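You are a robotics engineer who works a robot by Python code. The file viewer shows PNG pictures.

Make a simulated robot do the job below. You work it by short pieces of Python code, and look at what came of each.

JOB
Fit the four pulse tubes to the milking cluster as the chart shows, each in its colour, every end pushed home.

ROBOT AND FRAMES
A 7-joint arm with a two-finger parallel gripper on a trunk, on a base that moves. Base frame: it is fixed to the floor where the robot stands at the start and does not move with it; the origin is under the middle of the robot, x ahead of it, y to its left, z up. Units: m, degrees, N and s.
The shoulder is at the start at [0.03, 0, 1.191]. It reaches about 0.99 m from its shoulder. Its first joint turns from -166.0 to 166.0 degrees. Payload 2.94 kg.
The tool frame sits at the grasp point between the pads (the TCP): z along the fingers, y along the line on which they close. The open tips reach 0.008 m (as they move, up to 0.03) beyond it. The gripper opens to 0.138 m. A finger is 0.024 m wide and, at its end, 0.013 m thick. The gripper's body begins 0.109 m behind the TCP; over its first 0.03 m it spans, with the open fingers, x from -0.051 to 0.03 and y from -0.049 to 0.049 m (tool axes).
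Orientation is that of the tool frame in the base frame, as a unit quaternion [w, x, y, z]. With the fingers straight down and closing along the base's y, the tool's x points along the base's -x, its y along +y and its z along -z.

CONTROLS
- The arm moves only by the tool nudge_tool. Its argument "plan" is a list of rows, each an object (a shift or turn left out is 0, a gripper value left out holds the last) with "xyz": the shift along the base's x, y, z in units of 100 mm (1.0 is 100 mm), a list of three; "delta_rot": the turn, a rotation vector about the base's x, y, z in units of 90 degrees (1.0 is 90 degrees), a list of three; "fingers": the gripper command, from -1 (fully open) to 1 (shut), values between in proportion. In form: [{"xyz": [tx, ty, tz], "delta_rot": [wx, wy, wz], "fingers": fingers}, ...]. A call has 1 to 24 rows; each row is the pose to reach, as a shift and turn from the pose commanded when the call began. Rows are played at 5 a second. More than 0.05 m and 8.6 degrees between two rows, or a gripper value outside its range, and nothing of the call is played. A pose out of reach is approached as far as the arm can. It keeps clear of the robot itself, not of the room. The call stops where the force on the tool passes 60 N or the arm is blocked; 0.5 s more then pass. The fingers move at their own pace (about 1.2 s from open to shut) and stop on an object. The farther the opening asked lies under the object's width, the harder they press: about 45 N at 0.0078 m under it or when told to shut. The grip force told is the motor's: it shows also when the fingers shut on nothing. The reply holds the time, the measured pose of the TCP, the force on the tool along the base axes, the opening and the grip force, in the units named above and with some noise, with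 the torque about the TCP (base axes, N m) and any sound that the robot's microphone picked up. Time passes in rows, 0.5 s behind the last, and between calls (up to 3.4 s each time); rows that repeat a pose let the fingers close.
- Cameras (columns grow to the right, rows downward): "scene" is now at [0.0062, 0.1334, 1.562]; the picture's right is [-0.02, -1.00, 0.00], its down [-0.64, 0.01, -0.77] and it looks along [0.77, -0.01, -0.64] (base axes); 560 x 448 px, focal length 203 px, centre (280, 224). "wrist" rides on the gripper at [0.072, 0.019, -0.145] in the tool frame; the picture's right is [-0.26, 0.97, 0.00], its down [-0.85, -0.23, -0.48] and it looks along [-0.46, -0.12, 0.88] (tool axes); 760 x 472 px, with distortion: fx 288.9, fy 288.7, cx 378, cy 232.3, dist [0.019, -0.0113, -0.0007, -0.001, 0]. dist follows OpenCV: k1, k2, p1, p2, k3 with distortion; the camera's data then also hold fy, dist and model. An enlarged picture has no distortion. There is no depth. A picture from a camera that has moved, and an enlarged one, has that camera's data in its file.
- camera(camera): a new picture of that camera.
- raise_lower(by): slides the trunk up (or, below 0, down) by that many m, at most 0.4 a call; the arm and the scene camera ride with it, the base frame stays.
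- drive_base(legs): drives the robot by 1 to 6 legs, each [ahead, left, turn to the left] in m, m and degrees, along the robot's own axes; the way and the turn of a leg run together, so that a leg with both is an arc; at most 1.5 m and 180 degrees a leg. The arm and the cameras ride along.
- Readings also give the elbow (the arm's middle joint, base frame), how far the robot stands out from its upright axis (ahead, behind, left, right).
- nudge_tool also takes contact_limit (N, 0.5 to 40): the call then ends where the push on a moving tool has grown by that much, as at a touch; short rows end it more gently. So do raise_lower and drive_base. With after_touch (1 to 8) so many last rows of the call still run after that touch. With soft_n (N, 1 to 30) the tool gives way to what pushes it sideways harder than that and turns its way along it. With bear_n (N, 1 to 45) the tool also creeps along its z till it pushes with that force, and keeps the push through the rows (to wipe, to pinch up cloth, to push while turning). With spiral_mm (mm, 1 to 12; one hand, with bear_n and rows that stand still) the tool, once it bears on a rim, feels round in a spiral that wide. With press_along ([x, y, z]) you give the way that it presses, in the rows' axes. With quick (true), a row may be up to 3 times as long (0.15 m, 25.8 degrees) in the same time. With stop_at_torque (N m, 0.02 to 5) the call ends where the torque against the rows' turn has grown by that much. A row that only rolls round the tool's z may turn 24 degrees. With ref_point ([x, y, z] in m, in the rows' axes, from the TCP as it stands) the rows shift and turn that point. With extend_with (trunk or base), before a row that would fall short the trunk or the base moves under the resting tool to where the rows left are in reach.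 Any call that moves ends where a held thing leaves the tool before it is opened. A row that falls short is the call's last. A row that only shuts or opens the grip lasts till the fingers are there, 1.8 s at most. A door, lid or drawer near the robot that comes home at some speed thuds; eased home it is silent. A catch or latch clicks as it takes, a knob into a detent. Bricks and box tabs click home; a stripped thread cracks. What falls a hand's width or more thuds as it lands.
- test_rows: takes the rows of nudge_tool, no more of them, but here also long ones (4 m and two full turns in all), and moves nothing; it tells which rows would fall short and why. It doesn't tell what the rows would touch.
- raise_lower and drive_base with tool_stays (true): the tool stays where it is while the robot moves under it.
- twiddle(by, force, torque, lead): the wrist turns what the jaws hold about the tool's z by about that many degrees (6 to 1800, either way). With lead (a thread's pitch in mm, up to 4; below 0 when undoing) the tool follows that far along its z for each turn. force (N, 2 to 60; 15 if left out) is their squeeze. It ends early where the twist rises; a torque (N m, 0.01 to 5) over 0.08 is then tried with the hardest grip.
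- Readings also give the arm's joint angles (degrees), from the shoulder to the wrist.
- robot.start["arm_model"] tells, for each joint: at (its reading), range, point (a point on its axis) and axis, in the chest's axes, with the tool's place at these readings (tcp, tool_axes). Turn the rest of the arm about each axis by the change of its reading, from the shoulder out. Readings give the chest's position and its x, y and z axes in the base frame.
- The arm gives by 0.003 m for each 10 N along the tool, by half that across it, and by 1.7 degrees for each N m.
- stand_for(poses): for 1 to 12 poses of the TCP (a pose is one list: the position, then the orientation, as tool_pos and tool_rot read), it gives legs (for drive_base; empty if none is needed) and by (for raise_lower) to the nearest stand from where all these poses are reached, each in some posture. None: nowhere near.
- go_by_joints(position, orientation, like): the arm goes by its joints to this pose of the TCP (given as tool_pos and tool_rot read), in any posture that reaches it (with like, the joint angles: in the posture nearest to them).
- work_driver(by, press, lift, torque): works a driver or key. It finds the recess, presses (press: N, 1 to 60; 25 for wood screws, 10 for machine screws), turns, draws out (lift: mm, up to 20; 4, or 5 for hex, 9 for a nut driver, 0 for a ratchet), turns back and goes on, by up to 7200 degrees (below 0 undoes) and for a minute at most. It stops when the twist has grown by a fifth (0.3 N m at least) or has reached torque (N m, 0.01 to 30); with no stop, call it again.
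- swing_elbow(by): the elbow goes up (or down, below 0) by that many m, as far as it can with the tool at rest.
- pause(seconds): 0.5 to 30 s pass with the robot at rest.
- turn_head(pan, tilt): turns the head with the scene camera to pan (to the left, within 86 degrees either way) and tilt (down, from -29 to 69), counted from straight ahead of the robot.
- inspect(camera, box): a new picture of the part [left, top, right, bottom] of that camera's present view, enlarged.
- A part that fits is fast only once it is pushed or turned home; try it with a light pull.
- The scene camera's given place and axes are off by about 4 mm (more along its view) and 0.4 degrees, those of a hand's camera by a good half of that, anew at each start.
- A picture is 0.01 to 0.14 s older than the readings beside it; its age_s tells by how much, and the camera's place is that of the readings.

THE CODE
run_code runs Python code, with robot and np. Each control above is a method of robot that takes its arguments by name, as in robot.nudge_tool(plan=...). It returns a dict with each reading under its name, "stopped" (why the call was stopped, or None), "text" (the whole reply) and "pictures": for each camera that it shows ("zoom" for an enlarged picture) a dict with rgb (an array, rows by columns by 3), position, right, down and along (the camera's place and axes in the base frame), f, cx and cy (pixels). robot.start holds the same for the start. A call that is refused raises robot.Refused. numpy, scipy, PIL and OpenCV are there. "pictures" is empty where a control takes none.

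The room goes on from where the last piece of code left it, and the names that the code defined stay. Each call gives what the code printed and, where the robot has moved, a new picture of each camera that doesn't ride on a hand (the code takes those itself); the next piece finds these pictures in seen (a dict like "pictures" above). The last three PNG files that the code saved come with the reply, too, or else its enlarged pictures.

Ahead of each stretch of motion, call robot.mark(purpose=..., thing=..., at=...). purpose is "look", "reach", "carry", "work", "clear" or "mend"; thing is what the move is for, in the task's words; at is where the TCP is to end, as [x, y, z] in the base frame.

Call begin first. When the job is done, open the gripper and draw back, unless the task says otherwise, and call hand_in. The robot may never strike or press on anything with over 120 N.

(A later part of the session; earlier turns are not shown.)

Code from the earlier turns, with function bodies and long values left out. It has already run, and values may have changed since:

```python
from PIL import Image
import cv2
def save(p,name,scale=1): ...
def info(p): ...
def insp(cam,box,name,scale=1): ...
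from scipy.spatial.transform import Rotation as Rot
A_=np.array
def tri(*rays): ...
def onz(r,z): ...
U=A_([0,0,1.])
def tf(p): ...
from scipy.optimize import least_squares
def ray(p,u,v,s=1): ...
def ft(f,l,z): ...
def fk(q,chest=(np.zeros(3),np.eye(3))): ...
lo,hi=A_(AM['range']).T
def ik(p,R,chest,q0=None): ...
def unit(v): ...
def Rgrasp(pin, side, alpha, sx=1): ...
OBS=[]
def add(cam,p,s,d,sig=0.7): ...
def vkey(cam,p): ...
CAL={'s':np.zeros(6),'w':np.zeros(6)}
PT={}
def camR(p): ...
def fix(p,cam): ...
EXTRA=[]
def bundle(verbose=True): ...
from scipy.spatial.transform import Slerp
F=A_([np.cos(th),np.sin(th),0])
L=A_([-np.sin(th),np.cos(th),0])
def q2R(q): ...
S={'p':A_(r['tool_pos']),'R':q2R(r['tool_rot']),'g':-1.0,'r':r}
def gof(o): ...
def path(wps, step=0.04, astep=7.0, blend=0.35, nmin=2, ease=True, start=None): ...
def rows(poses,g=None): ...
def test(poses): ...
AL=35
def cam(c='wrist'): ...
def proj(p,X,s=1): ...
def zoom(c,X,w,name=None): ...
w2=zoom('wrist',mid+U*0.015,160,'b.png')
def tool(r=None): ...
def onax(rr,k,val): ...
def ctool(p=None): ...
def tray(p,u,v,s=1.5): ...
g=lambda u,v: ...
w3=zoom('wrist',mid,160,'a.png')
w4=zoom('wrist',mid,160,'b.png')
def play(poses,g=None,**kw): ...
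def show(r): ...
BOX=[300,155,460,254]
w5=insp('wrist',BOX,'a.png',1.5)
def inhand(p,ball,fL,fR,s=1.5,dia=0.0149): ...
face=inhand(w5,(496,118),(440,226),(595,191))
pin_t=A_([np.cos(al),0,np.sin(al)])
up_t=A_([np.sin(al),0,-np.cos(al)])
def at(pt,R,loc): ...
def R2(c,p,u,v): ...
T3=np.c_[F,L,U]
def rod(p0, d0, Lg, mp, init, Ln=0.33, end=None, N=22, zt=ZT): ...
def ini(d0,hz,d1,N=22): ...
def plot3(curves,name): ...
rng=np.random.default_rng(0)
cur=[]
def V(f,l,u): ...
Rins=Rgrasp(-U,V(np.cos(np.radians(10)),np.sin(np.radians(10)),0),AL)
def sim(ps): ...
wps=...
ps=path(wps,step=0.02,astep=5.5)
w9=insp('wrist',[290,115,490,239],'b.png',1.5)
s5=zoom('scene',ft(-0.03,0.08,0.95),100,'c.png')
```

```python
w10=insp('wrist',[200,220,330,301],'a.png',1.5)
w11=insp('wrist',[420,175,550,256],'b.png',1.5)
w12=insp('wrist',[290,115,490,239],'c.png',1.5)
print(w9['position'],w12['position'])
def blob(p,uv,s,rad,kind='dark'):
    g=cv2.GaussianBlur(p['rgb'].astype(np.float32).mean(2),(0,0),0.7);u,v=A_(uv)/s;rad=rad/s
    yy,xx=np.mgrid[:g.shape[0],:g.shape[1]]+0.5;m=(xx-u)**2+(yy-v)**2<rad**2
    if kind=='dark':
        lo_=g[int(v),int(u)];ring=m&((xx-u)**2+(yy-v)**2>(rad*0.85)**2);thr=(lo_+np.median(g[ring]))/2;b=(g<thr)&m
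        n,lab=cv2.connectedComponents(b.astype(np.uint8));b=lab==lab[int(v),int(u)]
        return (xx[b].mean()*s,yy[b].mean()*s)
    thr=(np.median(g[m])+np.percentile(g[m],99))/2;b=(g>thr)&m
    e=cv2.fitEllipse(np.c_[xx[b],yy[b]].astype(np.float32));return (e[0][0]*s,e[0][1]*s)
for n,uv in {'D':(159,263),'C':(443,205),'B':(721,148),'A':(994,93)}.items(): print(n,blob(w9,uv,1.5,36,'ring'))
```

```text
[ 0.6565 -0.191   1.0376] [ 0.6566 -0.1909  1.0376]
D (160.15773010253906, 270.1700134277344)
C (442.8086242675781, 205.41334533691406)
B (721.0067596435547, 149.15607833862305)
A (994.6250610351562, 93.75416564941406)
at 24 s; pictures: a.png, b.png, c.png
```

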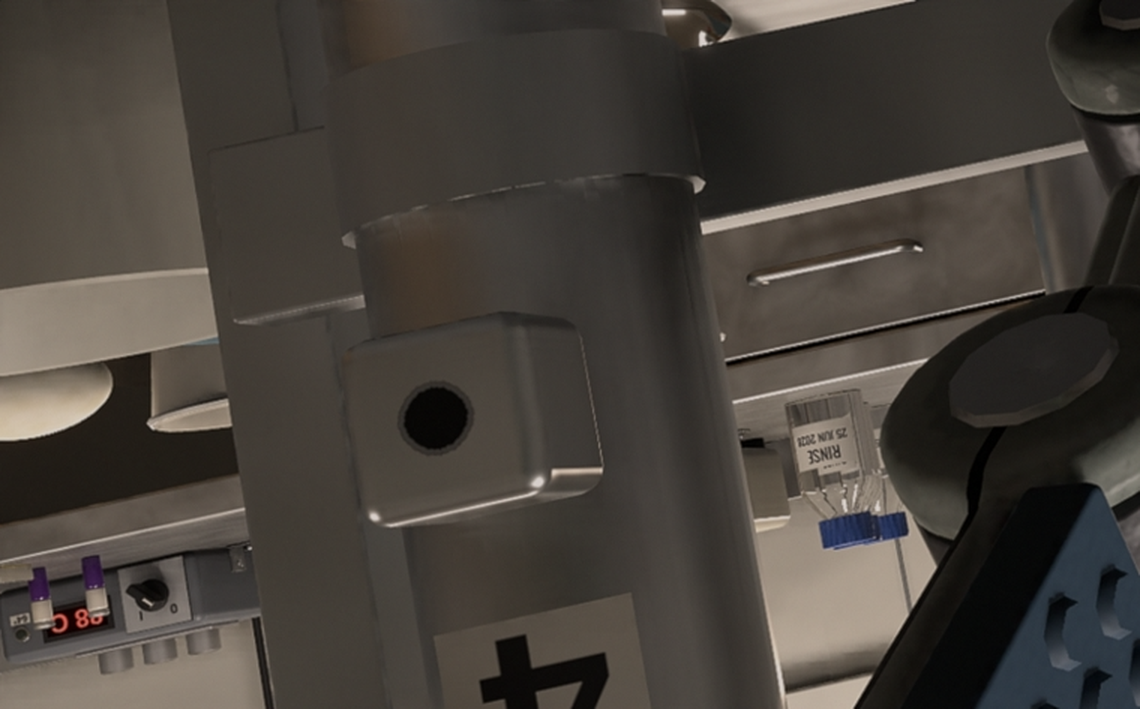

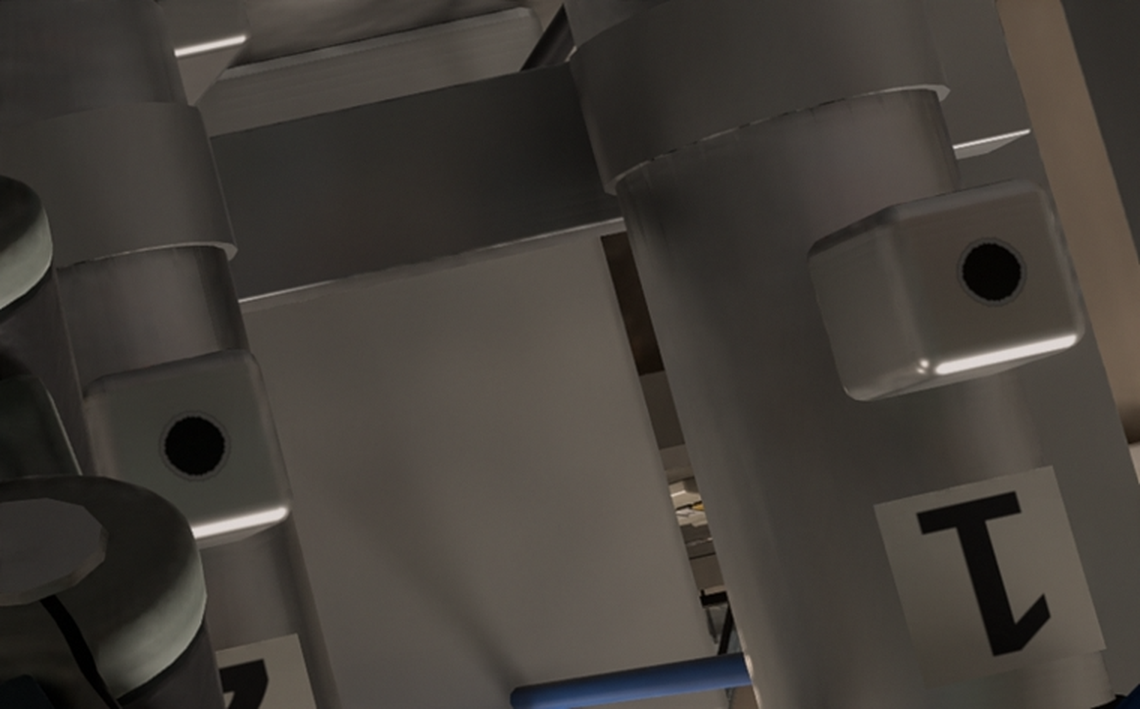

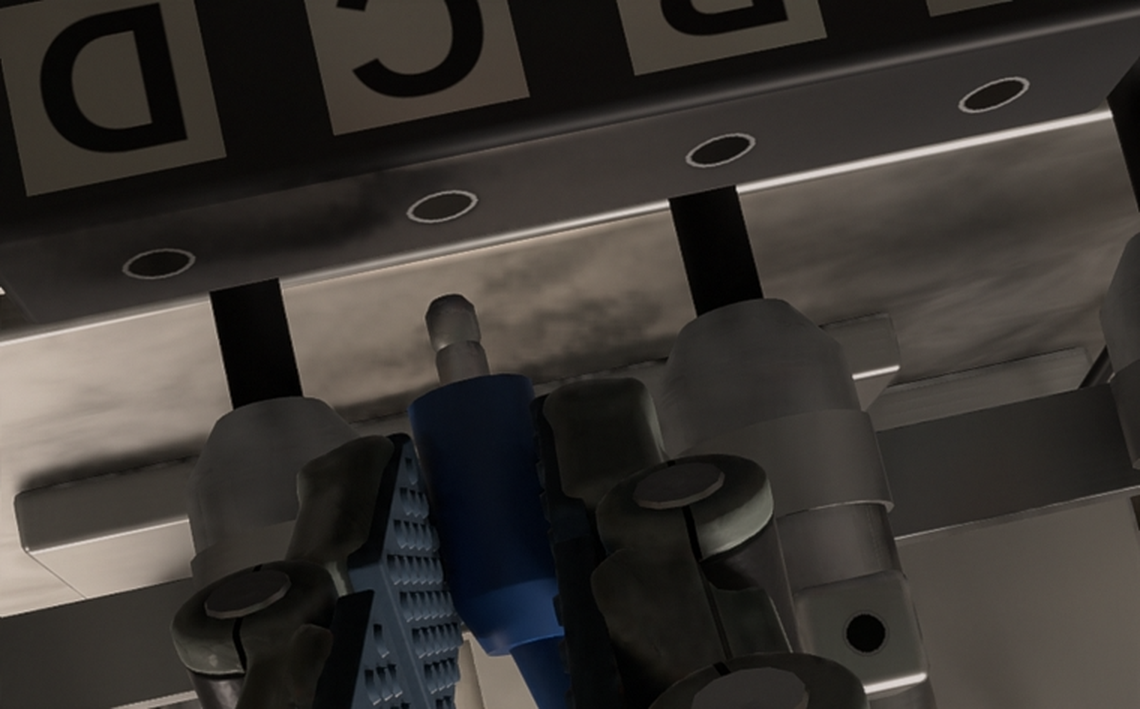

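```python
add('w',w12,1.5,{'D':(158.5,264.3),'C':(442.2,206.7),'B':(720.5,150.3),'A':(993.8,95.2)},0.5)
add('w',w10,1.5,{'4':blob(w10,(436,417),1.5,50)},0.6)
add('w',w11,1.5,{'2':blob(w11,(195,445),1.5,45),'1':blob(w11,(991,271),1.5,45)},0.6)
add('s',s5,2,{'1':(348,91),'2':(597,88),'3':(844,85),'4':(1092,81),'A':(621,366.5),'B':(710,365.5),'C':(799.5,364)})
VC={}
def bundle(verbose=True):
    names=sorted({o[2] for o in OBS});views=sorted({vkey(o[0],o[1]) for o in OBS})
    for n in names:
        if n not in PT:
            rs=[ray(o[1],o[3],o[4]) for o in OBS if o[2]==n]
            PT[n]=tri(*rs)[0] if len(rs)>1 else onz(rs[0],1.01)
    ni=A_([names.index(o[2]) for o in OBS]);vi=A_([views.index(vkey(o[0],o[1])) for o in OBS]);ci=A_([0 if o[0]=='s' else 1 for o in OBS])
    Rs=A_([camR(o[1]) for o in OBS]);ps=A_([o[1]['position'] for o in OBS]);fs=A_([o[1]['f'] for o in OBS])
    uv=A_([[o[3]-o[1]['cx'],o[4]-o[1]['cy']] for o in OBS]);sg=A_([o[5] for o in OBS])*0.7
    N=len(names);d=np.radians
    x0=np.r_[CAL['s'],CAL['w'],np.concatenate([PT[n] for n in names]),np.concatenate([VC.get(v,np.zeros(6)) for v in views])]
    vs=A_([[.0012]*3+[d(.12)]*3 if v[0]=='w' else [.0005]*3+[d(.04)]*3 for v in views])
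    def res(x,raw=False):
        c=x[:12].reshape(2,6);X=x[12:12+3*N].reshape(N,3);Vv=x[12+3*N:].reshape(-1,6)
        e=c[ci]+Vv[vi]
        Y=np.einsum('nji,nj->ni',Rs,X[ni]-ps)-e[:,:3];Y=Rot.from_rotvec(e[:,3:]).inv().apply(Y)
        r=(Y[:,:2]/Y[:,2:]*fs[:,None]-uv)
        if raw: return r
        g=dict(zip(names,X));con=[]
        for a,b,c3 in ['ABC','BCD','123','234']: con+=list((g[a]+g[c3]-2*g[b])/0.00005)
        con+=[(g['A'][2]-g['D'][2])/0.00005,(g['1'][2]-g['4'][2])/0.0001,np.cross(unit(g['A']-g['D']),unit(g['1']-g['4']))[2]/0.001]
        con+=[(g[k][2]-g['b2R'][2])/0.0004 for k in ['b1L','r1L','r2L','b2L','b1R','r1R','r2R']]
        for fn in EXTRA: con+=list(fn(g))
        return np.r_[(r/sg[:,None]).ravel(),c[0]/[.003,.003,.005,d(.3),d(.3),d(.3)],c[1]/[.0012,.0012,.002,d(.17),d(.17),d(.17)],(Vv/vs).ravel(),con]
    s=least_squares(res,x0,x_scale=0.001)
    CAL['s']=s.x[:6];CAL['w']=s.x[6:12]
    for v,e in zip(views,s.x[12+3*N:].reshape(-1,6)): VC[v]=e
    sd=np.sqrt(np.diag(np.linalg.inv(s.jac.T@s.jac)))
    for i,n in enumerate(names):
        PT[n]=s.x[12+3*i:15+3*i]
        if verbose: print(n,tf(PT[n]),(sd[12+3*i:15+3*i]*1000).round(1))
    for k in 'sw': print(k,(CAL[k][:3]*1000).round(1),np.degrees(CAL[k][3:]).round(2))
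    r=res(s.x,True);print('rms',r.std().round(2),'max',np.abs(r).max().round(2),'cost',round(2*s.cost,1),len(OBS)*2)
def fixv(p,cam):
    c=CAL[cam]+VC.get(vkey(cam,p),np.zeros(6));R=camR(p);q=dict(p)
    q['position']=A_(p['position'])+R@c[:3];R2_=R@Rot.from_rotvec(c[3:]).as_matrix()
    q['right'],q['down'],q['along']=R2_.T;return q
add('w',w4,1.5,{'b2R':(498,150),'r1R':(1113,96)},2.5)
add('w',w3,1.5,{'b2R':(498,173),'r1R':(1100,121)},2.5)
bundle()
# plug in the camera frame from its size, then into the world through this view's solved pose
def plugface(q,fL,fR,s=1.5,dia=0.0149):
    o,a=ray(q,*fL,s);_,b=ray(q,*fR,s);return o+unit(a+b)*dia/2/np.sin(np.arccos(a@b)/2)
q5=fixv(w5,'w');fc=camR(q5).T@(plugface(q5,(440,226),(595,191))-q5['position'])
q12=fixv(w12,'w');fw=q12['position']+camR(q12)@fc
print('face-port',(tf(fw)-tf(PT['C']))*1000, 'range',np.linalg.norm(fc))
for w,a,b in [(w2,(470,298),(602,268)),(w3,(442,277),(594,245)),(w4,(440,256),(596,222))]: print(tf(plugface(fixv(w,'w'),a,b)))
o,d=ray(q12,453,321,1.5);ap=unit(Rins@-up_t);b=o+d*((fw-o)@ap)/(d@ap);print('ball-port',(tf(b)-tf(PT['C']))*1000)
```

```text
1 [0.1124 0.1505 1.0087] [1.1 0.8 1.2]
2 [0.1124 0.0504 1.0087] [1.1 0.8 1.2]
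3 [ 0.1123 -0.0498  1.0087] [1.2 0.9 1.2]
4 [ 0.1122 -0.15    1.0087] [1.2 0.9 1.2]
A [0.0025 0.0516 0.9591] [1.  0.8 1.2]
B [0.0025 0.0176 0.9591] [1.  0.8 1.2]
C [ 0.0025 -0.0165  0.9591] [1.  0.8 1.2]
D [ 0.0024 -0.0506  0.9591] [1.1 0.8 1.2]
b1L [-0.2497  0.5776  0.8664] [1.2 1.  1.3]
b1R [-0.2523  0.1823  0.8664] [1.  0.8 1.3]
b2L [-0.1701  0.3491  0.8664] [1.1 0.8 1.3]
b2R [-0.1711 -0.0465  0.8664] [1.  0.8 1.3]
black [-0.114   0.0215  0.8753] [1.3 0.9 1.7]
r1L [-0.2263  0.3591  0.8664] [1.  0.8 1.3]
r1R [-0.2266 -0.0366  0.8663] [1.  0.8 1.3]
r2L [-0.1991  0.4521  0.8664] [1.1 0.9 1.3]
r2R [-0.2039  0.0567  0.8662] [1.  0.8 1.3]
s [3.1 0.1 3.7] [ 0.08 -0.25 -0.02]
w [ 0.4  0.3 -2.3] [-0.12  0.02  0.06]
rms 0.26 max 1.04 cost 35.3 162
face-port [ 0.6572 -1.4817 22.8963] range 0.19620565956698519
[-0.1709 -0.0382  0.8644]
[-0.1711 -0.038   0.8654]
[-0.1712 -0.0375  0.867 ]
ball-port [ 0.6911 -1.6739 13.7768]
at 24 s; pictures: none, as the robot has not moved
```

```python
home=S['p']-0.0007*F+0.0016*L-0.0229*U
robot.mark(purpose='work',thing='blue pulse tube into claw port C',at=home.tolist())
r=play([(home+U*h,Rins) for h in (0.019,0.016,0.014,0.0125,0.011,0.0095,0.008,0.0065)],contact_limit=4)
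w13=insp('wrist',[300,135,460,234],'a.png',1.5)
s6=zoom('scene',PT['C']+U*0.01,40,'b.png')
```

```text
t 26.0 stop stopped in row 8: the force on the tool changed by as much as was asked; the commanded pose now lies on the row's line, as far along as the tool got F [ 0.1 -0.6 -1.6] T [-0.1, -0.03, 0.01] open 0.015 44.6 q [60.4, 44.7, 46.1, 126.2, -14.7, -24.6, -30.8]
  cmd [-0.0229 -0.0194  0.9998] read-cmd [ 0.7 -1.2 -0.7] cam-cmd [ 1.7 -0.2  0.4] deg [-0.04 -0.21 -0.09]
at 26 s; pictures: scene, a.png, b.png
```

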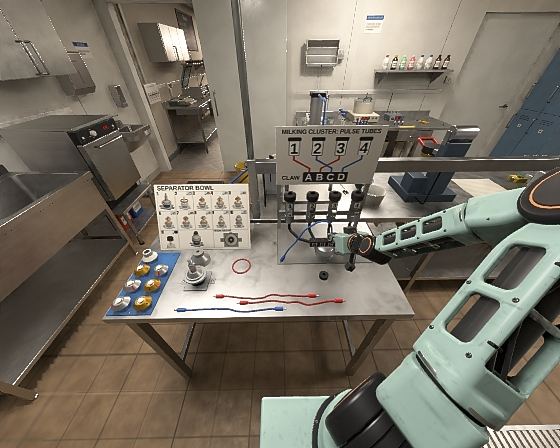

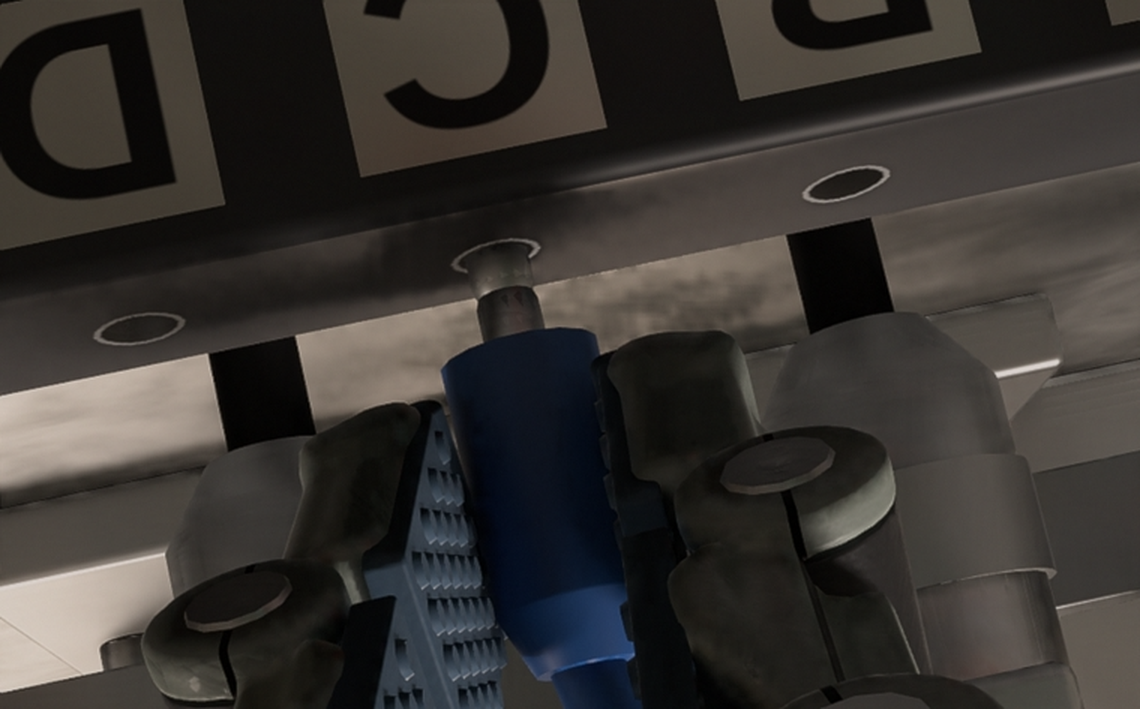

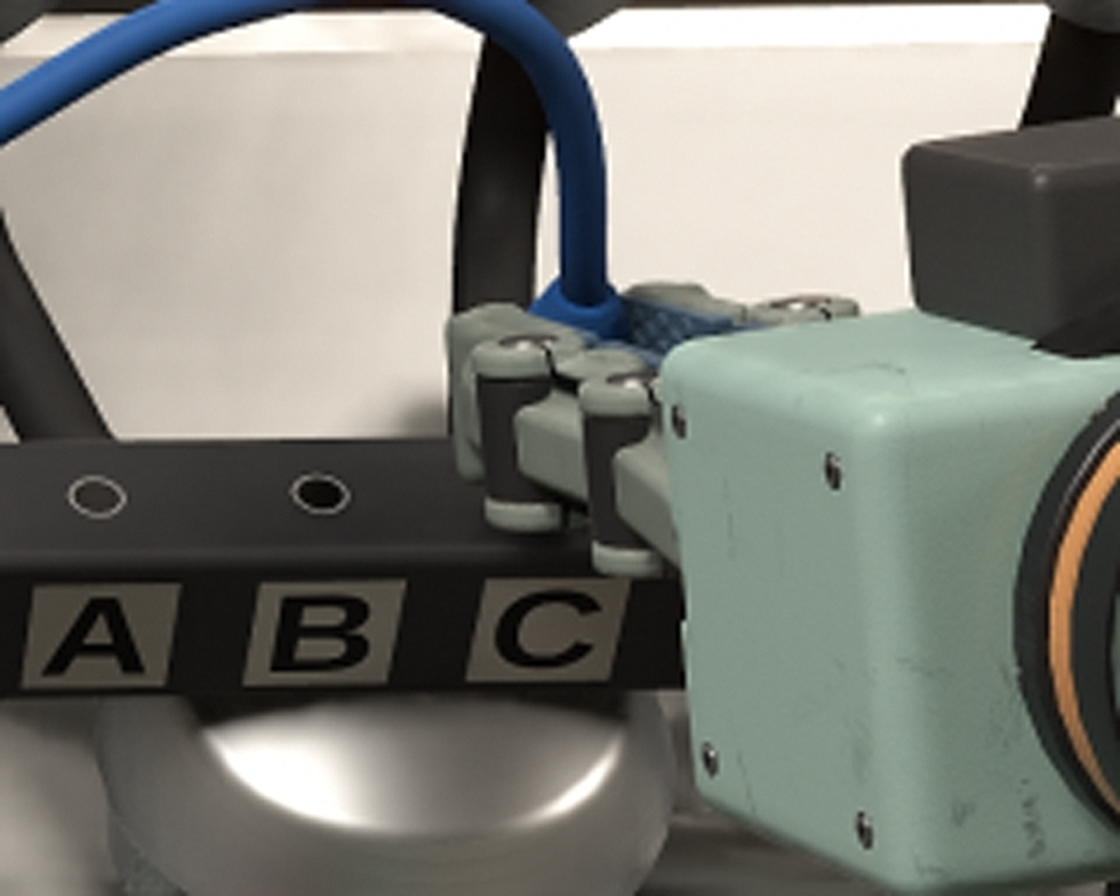

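```python
r=play([(S['p'],Rins)]*5,bear_n=20,spiral_mm=2,press_along=[0,0,-1])
w14=insp('wrist',[300,135,460,234],'a.png',1.5)
print((tf(S['p'])-tf(home))*1000)
```

```text
t 31.0 stop stopped in row 5: it sank and bears again, or is held from two sides; the commanded pose is now the measured one F [-1.3  0.7  2.9] T [-0.01, -0.05, 0.0] open 0.015 44.4 q [63.3, 52.6, 46.0, 127.7, -22.4, -34.6, -32.2]
  >> ['mean force: [-0.85, -0.92, 9.1]', 'the tool went since the first touch: [-0.0009, -0.0007, -0.0093]', 'heard: snap']
  cmd [-0.0228 -0.0206  0.9865] read-cmd [-0.7 -0.3  0.2] cam-cmd [ 0.4  0.2 -0.1] deg [ 3.06 -6.56  0.28]
[ 0.0874 -1.1695 -3.7733]
at 31 s; pictures: scene, a.png
```

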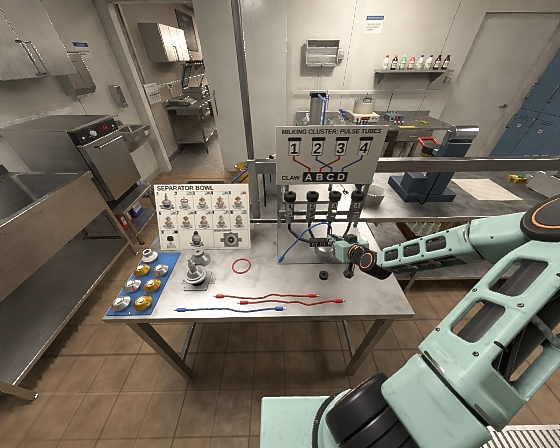

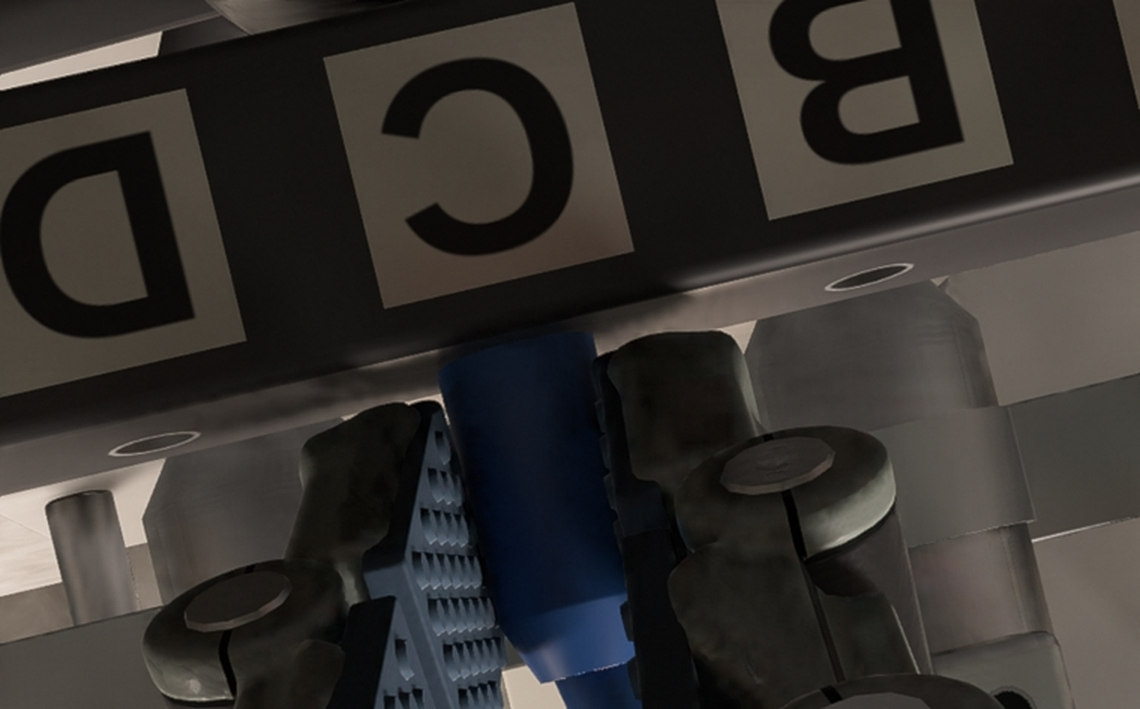

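```python
S['R']=Rot.from_matrix([ctool()[1],q2R(S['r']['tool_rot'])]).mean().as_matrix()
robot.mark(purpose='work',thing='blue pulse tube in claw port C, light pull',at=(S['p']+U*0.0016).tolist())
p0_=S['p'].copy()
r=play([(p0_+U*h,S['R']) for h in (0.0008,0.0016,0.0016,0.0016)])
w15=insp('wrist',[300,135,460,234],'a.png',1.5)
s7=zoom('scene',ft(-0.03,0.12,0.93),90,'b.png')
save(cam(),'c.png',1.5)
```

```text
t 32.0 stop None F [ 0.6  0.8 -3.1] T [-0.06, 0.04, 0.01] open 0.015 44.9 q [63.3, 52.3, 46.0, 127.7, -22.3, -34.3, -32.1]
  >> ['mean force: [-0.34, 0.11, -1.6]']
  cmd [-0.0228 -0.0206  0.9881] read-cmd [-0.6 -0.4 -1.3] cam-cmd [ 0.5  0.  -1.3] deg [-0.02  0.26 -0.06]
at 32 s; pictures: scene, a.png, b.png, c.png
```

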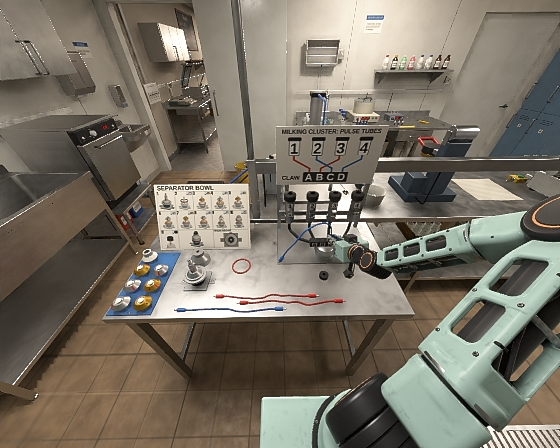

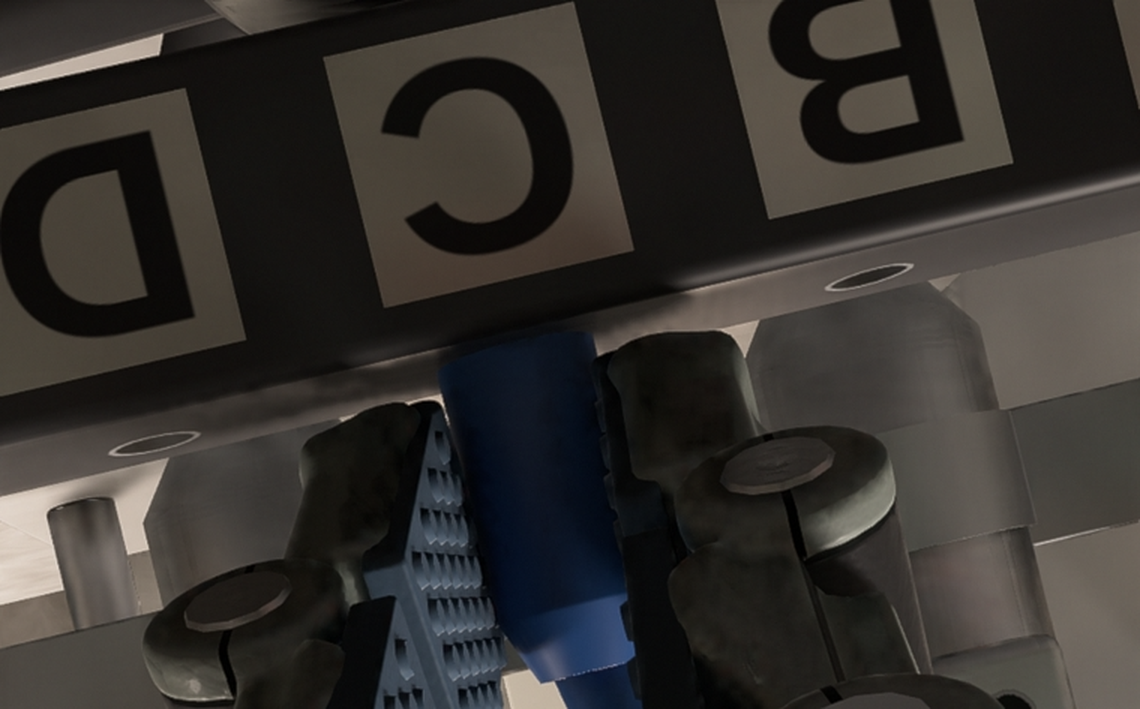

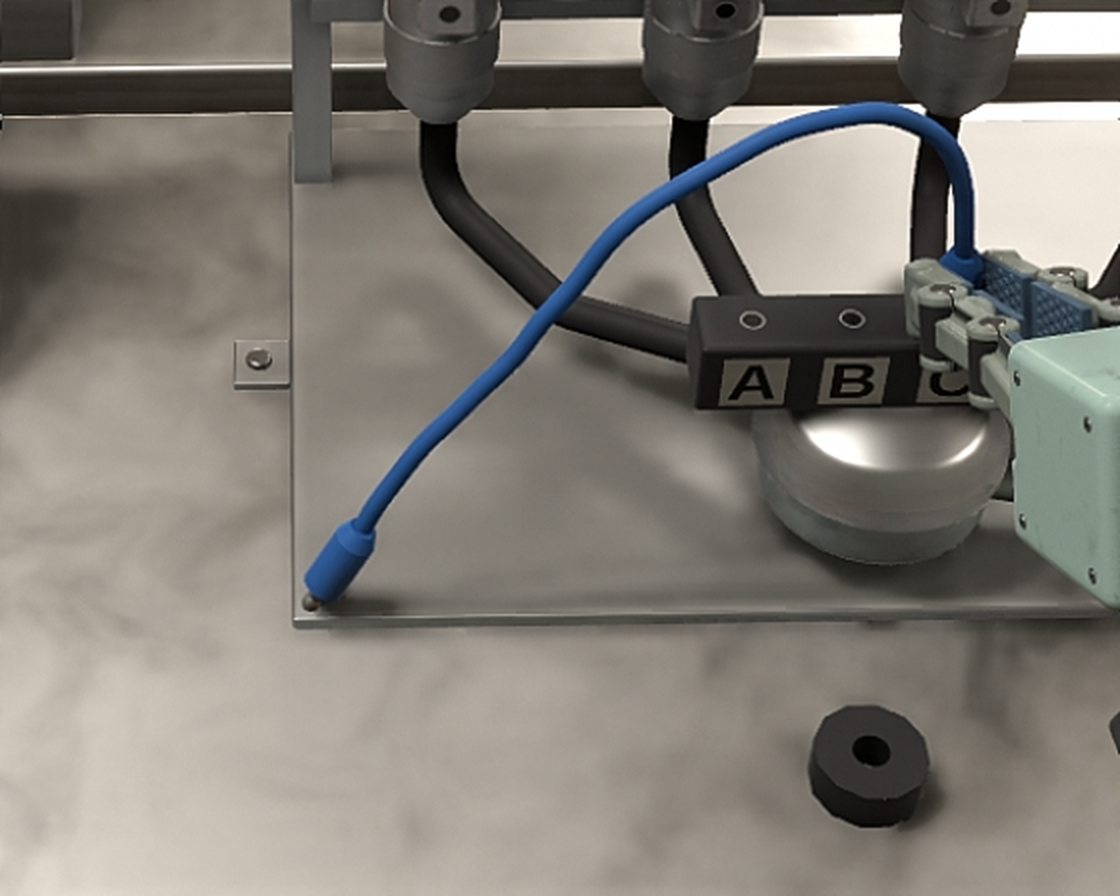

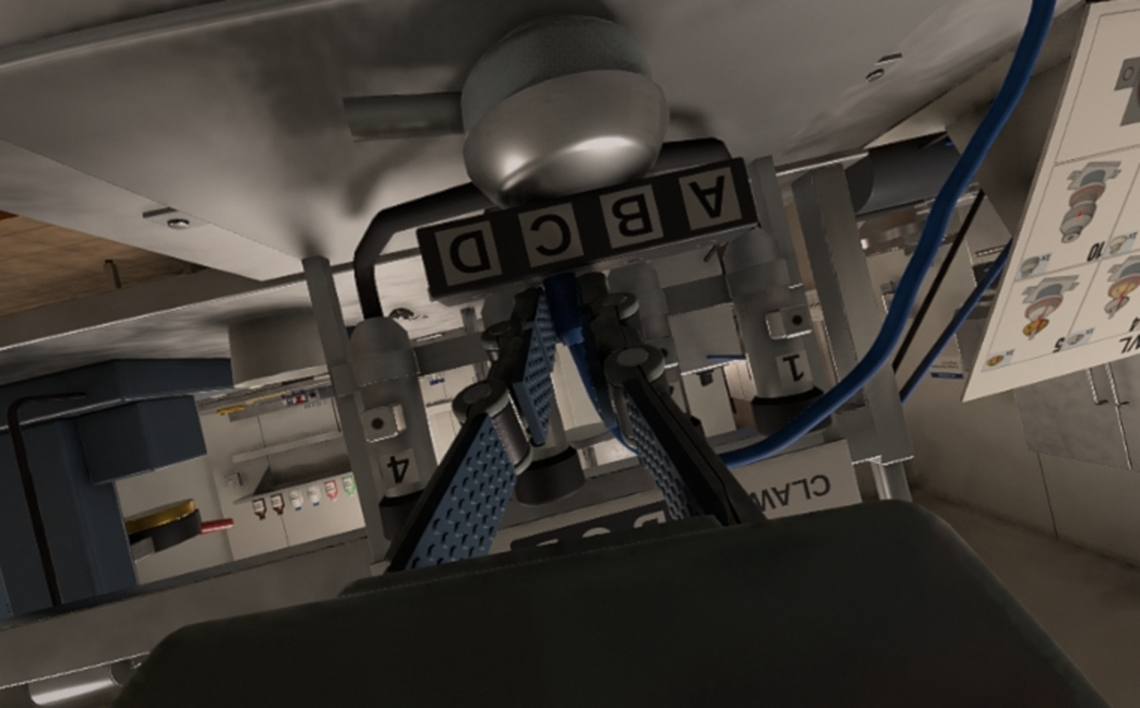

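```python
s8=zoom('scene',ft(-0.035,0.19,0.88),34,'a.png')
ball=onz(R2('s',s7,311,602),0.867);print(tf(ball))
nrm=unit(np.cross(ball-PT['C'],U))
def onpl(rr,p,n): o,d=rr;return o+d*((p-o)@n)/(d@n)
back=onpl(R2('s',s7,361,529),ball,nrm);print(tf(back),np.linalg.norm(back-ball),T3.T@unit(ball-back))
def ptrans(d0,D):
    R=np.eye(3);a=A_(d0)
    for b in D:
        c=np.cross(a,b);s=np.linalg.norm(c)
        if s>1e-9: R=Rot.from_rotvec(c/s*np.arctan2(s,a@b)).as_matrix()@R
        a=b
    return R
def freeside(port,cup,pin):
    a=tf(PT[port])+[0,0,0.03];b=tf(PT[cup])-[0.03,0,0]
    P,D=rod(a,U,0.15,0.1,ini(U,[-2,np.sign(b[1]-a[1])*1.5,0],[1,0,0]),end=(b,A_([1.,0,0])))
    v=ptrans(U,D).T@(-U);pn=T3.T@pin
    return T3@ptrans(U,[unit(pn*[1,1,0]),pn])@v,P
pin2=unit(ball-back);sd,P=freeside('C','2',pin2);print('twist-free side',T3.T@sd,P[11])
```

```text
[-0.041   0.2038  0.867 ]
[-0.0376  0.1864  0.9009] 0.03828806280111014 [-0.0897  0.4546 -0.8861]
twist-free side [-0.9949 -0.089   0.0476] [-0.0486  0.06    1.0745]
at 32 s; pictures: a.png
```

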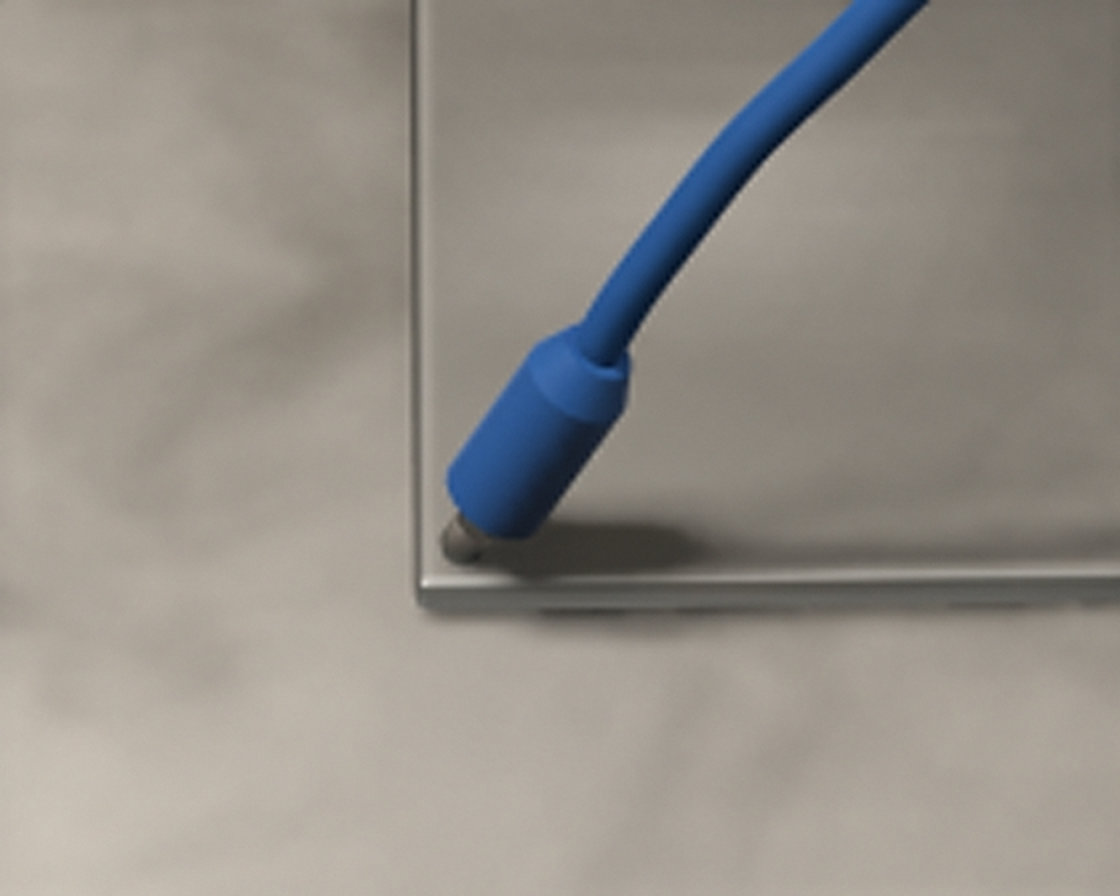

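```python
CORN=A_([-0.012,0,0.030]);FACE2=CORN+0.0235*pin_t+0.0125*up_t
face2=ball-0.009*pin2
R2g=Rgrasp(pin2,-U,AL);print(T3.T@R2g)
gp=at(face2,R2g,FACE2)[0]
pre=gp-R2g[:,2]*0.045
Rnow=S['R']
wps=[(S['p']-Rnow[:,2]*0.05,Rnow),(ft(-0.115,0.08,1.0),Rgrasp(V(-0.45,0.1,-0.89),V(1,-0.35,0),AL)),(pre-0.06*F+0.02*L+0.02*U,Rgrasp(pin2,V(0.35,-0.8,-0.45),AL)),(pre,R2g)]
ps=path(wps,step=0.03,astep=7);print(len(ps))
ro=np.radians(55);Rcup=Rgrasp(F,V(0,-np.sin(ro),-np.cos(ro)),AL)
sl=Slerp([0,1],Rot.from_matrix([R2g,Rcup]))
wps2=[at(ft(-0.03,0.2,0.98),sl(0.35).as_matrix(),FACE2),at(ft(0.05,0.11,1.02),sl(0.85).as_matrix(),FACE2),at(PT['2']-0.024*F,Rcup,FACE2)]
ps2=path(wps2,start=(gp,R2g))
sim(ps[::2]+ps2[::2]+ps2[-1:]);test(ps+ps2)
```

```text
[[-0.1719  0.9811  0.0891]
 [ 0.8711  0.1936 -0.4514]
 [-0.4601  0.     -0.8879]]
20
[ 65.  51.  47. 129. -23. -34. -32.] 0.0
[ 67.  44.  48. 136. -18. -34. -30.] 0.0
[ 53.  32.  44. 139.   7. -31. -30.] 0.0
[ 32.  23.  34. 136.  44. -22. -44.] 0.0
[ 30.  26.  43. 130.  91. -31. -77.] 0.0
[ 22.  30.  44. 124. 101. -42. -69.] 0.0
[ 12.  35.  43. 117. 106. -52. -55.] 0.0
[  3.  41.  42. 109. 111. -60. -43.] 0.0
[ -3.  47.  40.  98. 116. -67. -37.] 0.0
[ -4.  55.  38.  83. 119. -74. -41.] 0.0
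[ -3.  59.  36.  82. 117. -71. -38.] 0.0
[ -3.  52.  35.  88. 116. -68. -25.] 0.0
[ -4.  45.  34.  95. 114. -65. -10.] 0.0
[ -5.  41.  32.  99. 109. -63.   6.] 0.0
[ -6.  40.  28. 101. 103. -61.  22.] 0.0
[ -7.  41.  24. 101.  96. -62.  38.] 0.0
[ -8.  44.  21. 100.  90. -63.  54.] 0.0
[ -7.  48.  17.  96.  85. -64.  66.] 0.0
[ -7.  49.  16.  95.  84. -64.  69.] 0.0
every row is in reach
at 32 s; pictures: scene
```

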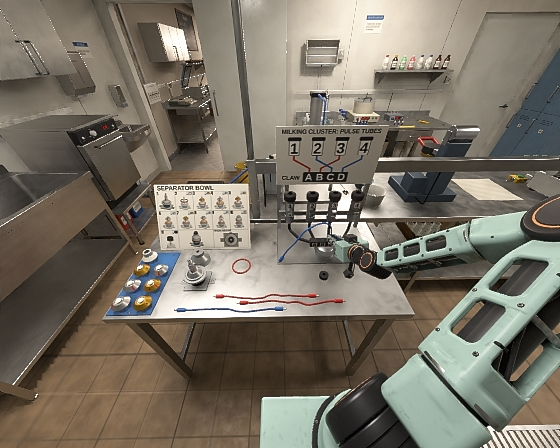

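```python
robot.mark(purpose='reach',thing='free end of the blue pulse tube in C',at=pre.tolist())
pp=[(S['p'],S['R'])]+ps
r=play(pp,[gof(0.026)]*4+[gof(0.042)]*(len(pp)-4))
save(cam(),'a.png',1.5)
w16=zoom('wrist',face2-pin2*0.012,160,'b.png')
s9=zoom('scene',ft(-0.035,0.19,0.89),40,'c.png')
```

```text
t 37.0 stop None F [-0.4 -0.5  0.3] T [-0.01, 0.03, 0.0] open 0.0413 0.1 q [-15.0, 52.9, 19.4, 78.6, 134.3, -67.9, -48.6]
  cmd [-0.0447  0.2225  0.9511] read-cmd [-0.2  0.9 -0.2] cam-cmd [ 0.9  0.2 -0. ] deg [-0.09  0.07 -0.01]
at 37 s; pictures: scene, a.png, b.png, c.png
```

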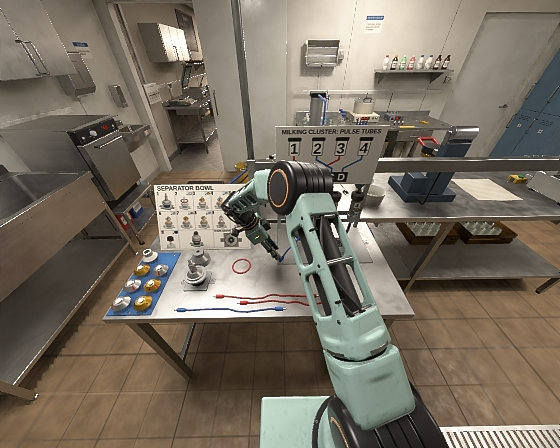

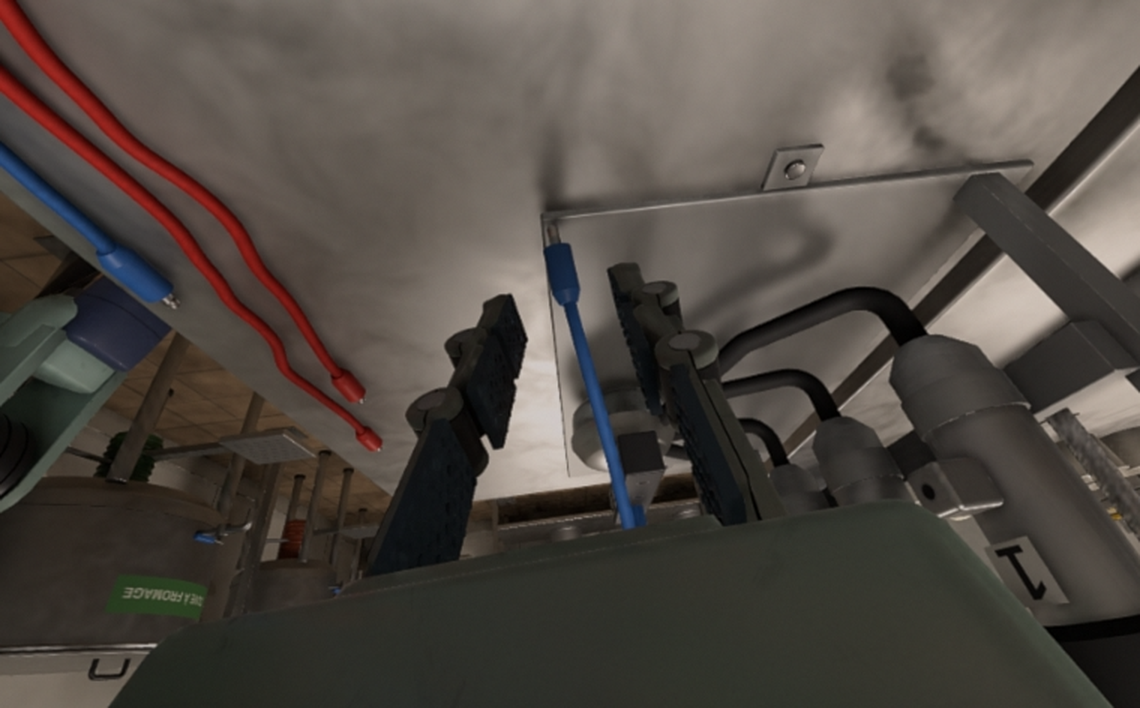

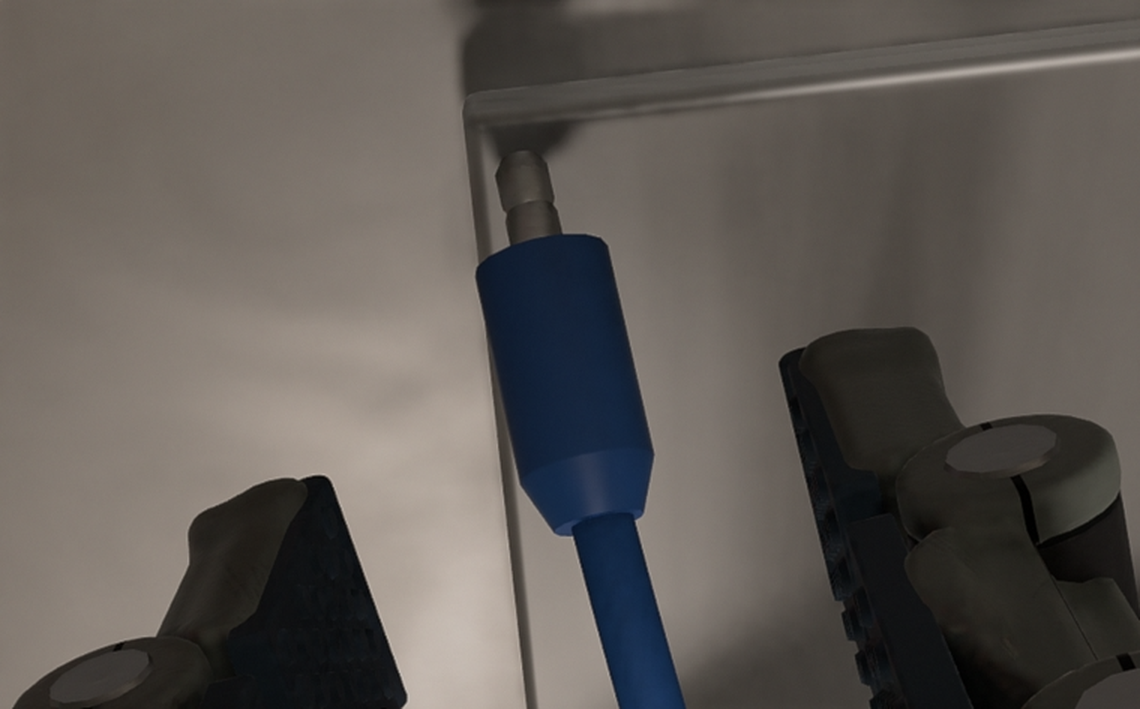

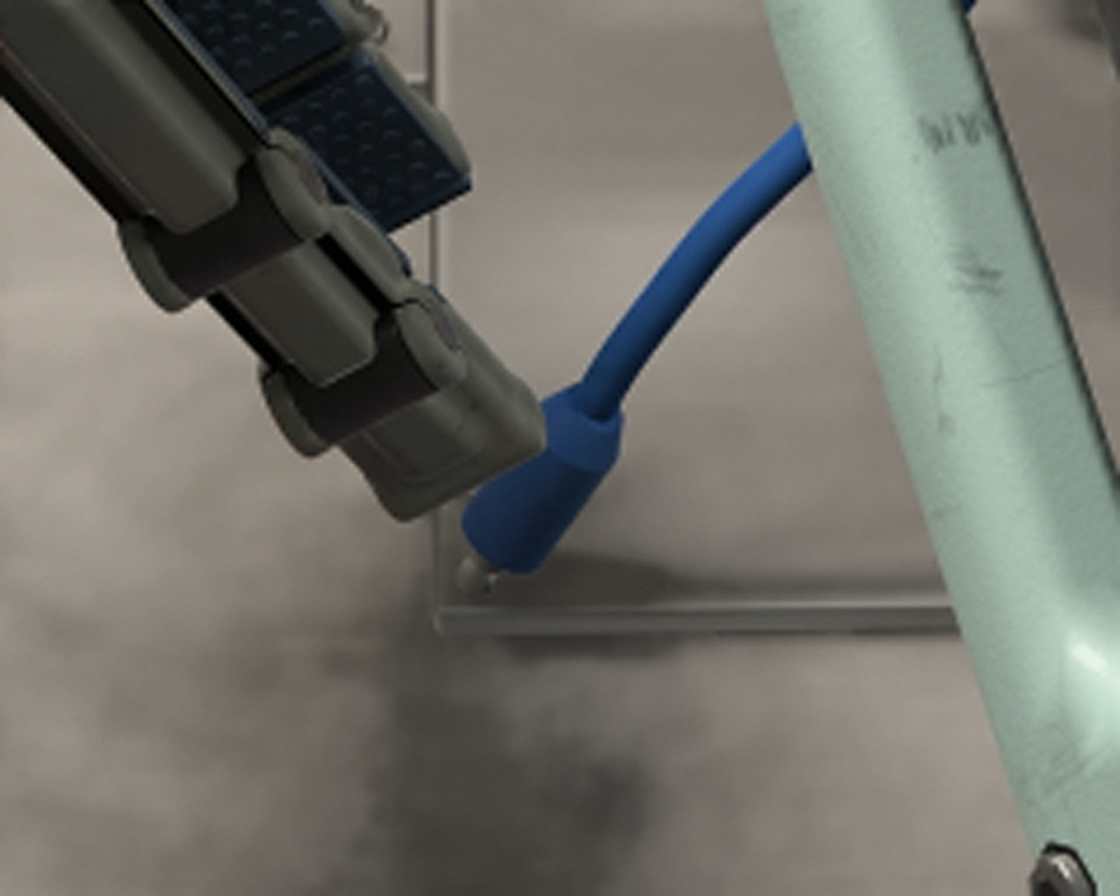

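```python
ball,e1=tri(R2('s',s9,478,574),R2('w',w16,524,180));back,e2=tri(R2('s',s9,594,413),R2('w',w16,599,525))
print(tf(ball),e1,tf(back),e2,np.linalg.norm(ball-back),T3.T@unit(ball-back))
ball_,_=tri(R2('s',s8,463,540),R2('w',w16,524,180));back_,_=tri(R2('s',s8,598,352),R2('w',w16,599,525));print(T3.T@unit(ball_-back_))
fz=plugface(fix(w16,'w'),(476,271),(608,245));cz=plugface(fix(w16,'w'),(521,482),(654,454));print(tf(fz),tf(cz),tf(ball-0.009*unit(ball-back)))
print(S['r']['text'])
```

```text
[-0.0417  0.2035  0.8675] [0.15, 0.15] [-0.0388  0.1853  0.9022] [0.53, 0.53] 0.039275786241094124 [-0.0744  0.4643 -0.8825]
[-0.0793  0.4665 -0.881 ]
[-0.0409  0.1986  0.8747] [-0.0388  0.1869  0.8958] [-0.041   0.1994  0.8755]
time: 37.0
tool_pos: [0.7327, 0.0878, 0.9509]
tool_rot: [0.198, 0.527, 0.816, -0.13]
wrist_force: [-0.3, -0.6, 0.3]
ft_torque: [-0.01, 0.03, 0.0]
opening: 0.0413
gripper_force: 0.1
joint angles: [-15.0, 52.9, 19.4, 78.6, 134.3, -67.9, -48.6]
elbow: [0.4911, -0.0249, 1.3836]
joints allow a turn about the tool's z of: [230.0, -130.0]
trunk travel left (down, up): [-0.411, 0.042]
robot x, y, heading: [0.1963, -0.1827, 12.7]
stands out: [0.624, 0.283, 0.329, 0.283]
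chest position: [0.1979, -0.1841, 1.1919]
chest axes: [[0.9751, 0.2217, 0.0001], [-0.2217, 0.9751, 0.0001], [-0.0001, -0.0001, 1.0]]
head pan, tilt: [-1.1, 39.6]
at 37 s; pictures: none, as the robot has not moved
```

```python
pin2=unit(ball_-back_);face2=ball-0.009*pin2
R2g=Rgrasp(pin2,-U,AL);gp=at(face2,R2g,FACE2)[0]-(ctool()[0]-S['p'])
robot.mark(purpose='reach',thing='free end of the blue pulse tube in C',at=gp.tolist())
ps=path([(gp,R2g)],step=0.015)
r=play(ps+[ps[-1]]*2,[gof(0.036)]*(len(ps)-1)+[gof(0.028),gof(0.02),1.0])
w17=insp('wrist',BOX,'a.png',1.5)
s10=zoom('scene',ft(-0.035,0.19,0.89),40,'b.png')
```

```text
t 39.4 stop None F [-0.1  0.4  0.1] T [-0.04, 0.01, 0.02] open 0.0148 44.3 q [-13.3, 56.2, 18.3, 79.5, 132.8, -63.8, -46.8]
  >> ['mean force: [0.03, 0.27, 0.1]']
  cmd [-0.0422  0.2012  0.9117] read-cmd [ 1.5  0.5 -0.8] cam-cmd [0.8 0.1 0.3] deg [-0.31 -0.02  0.05]
at 39 s; pictures: scene, a.png, b.png
```

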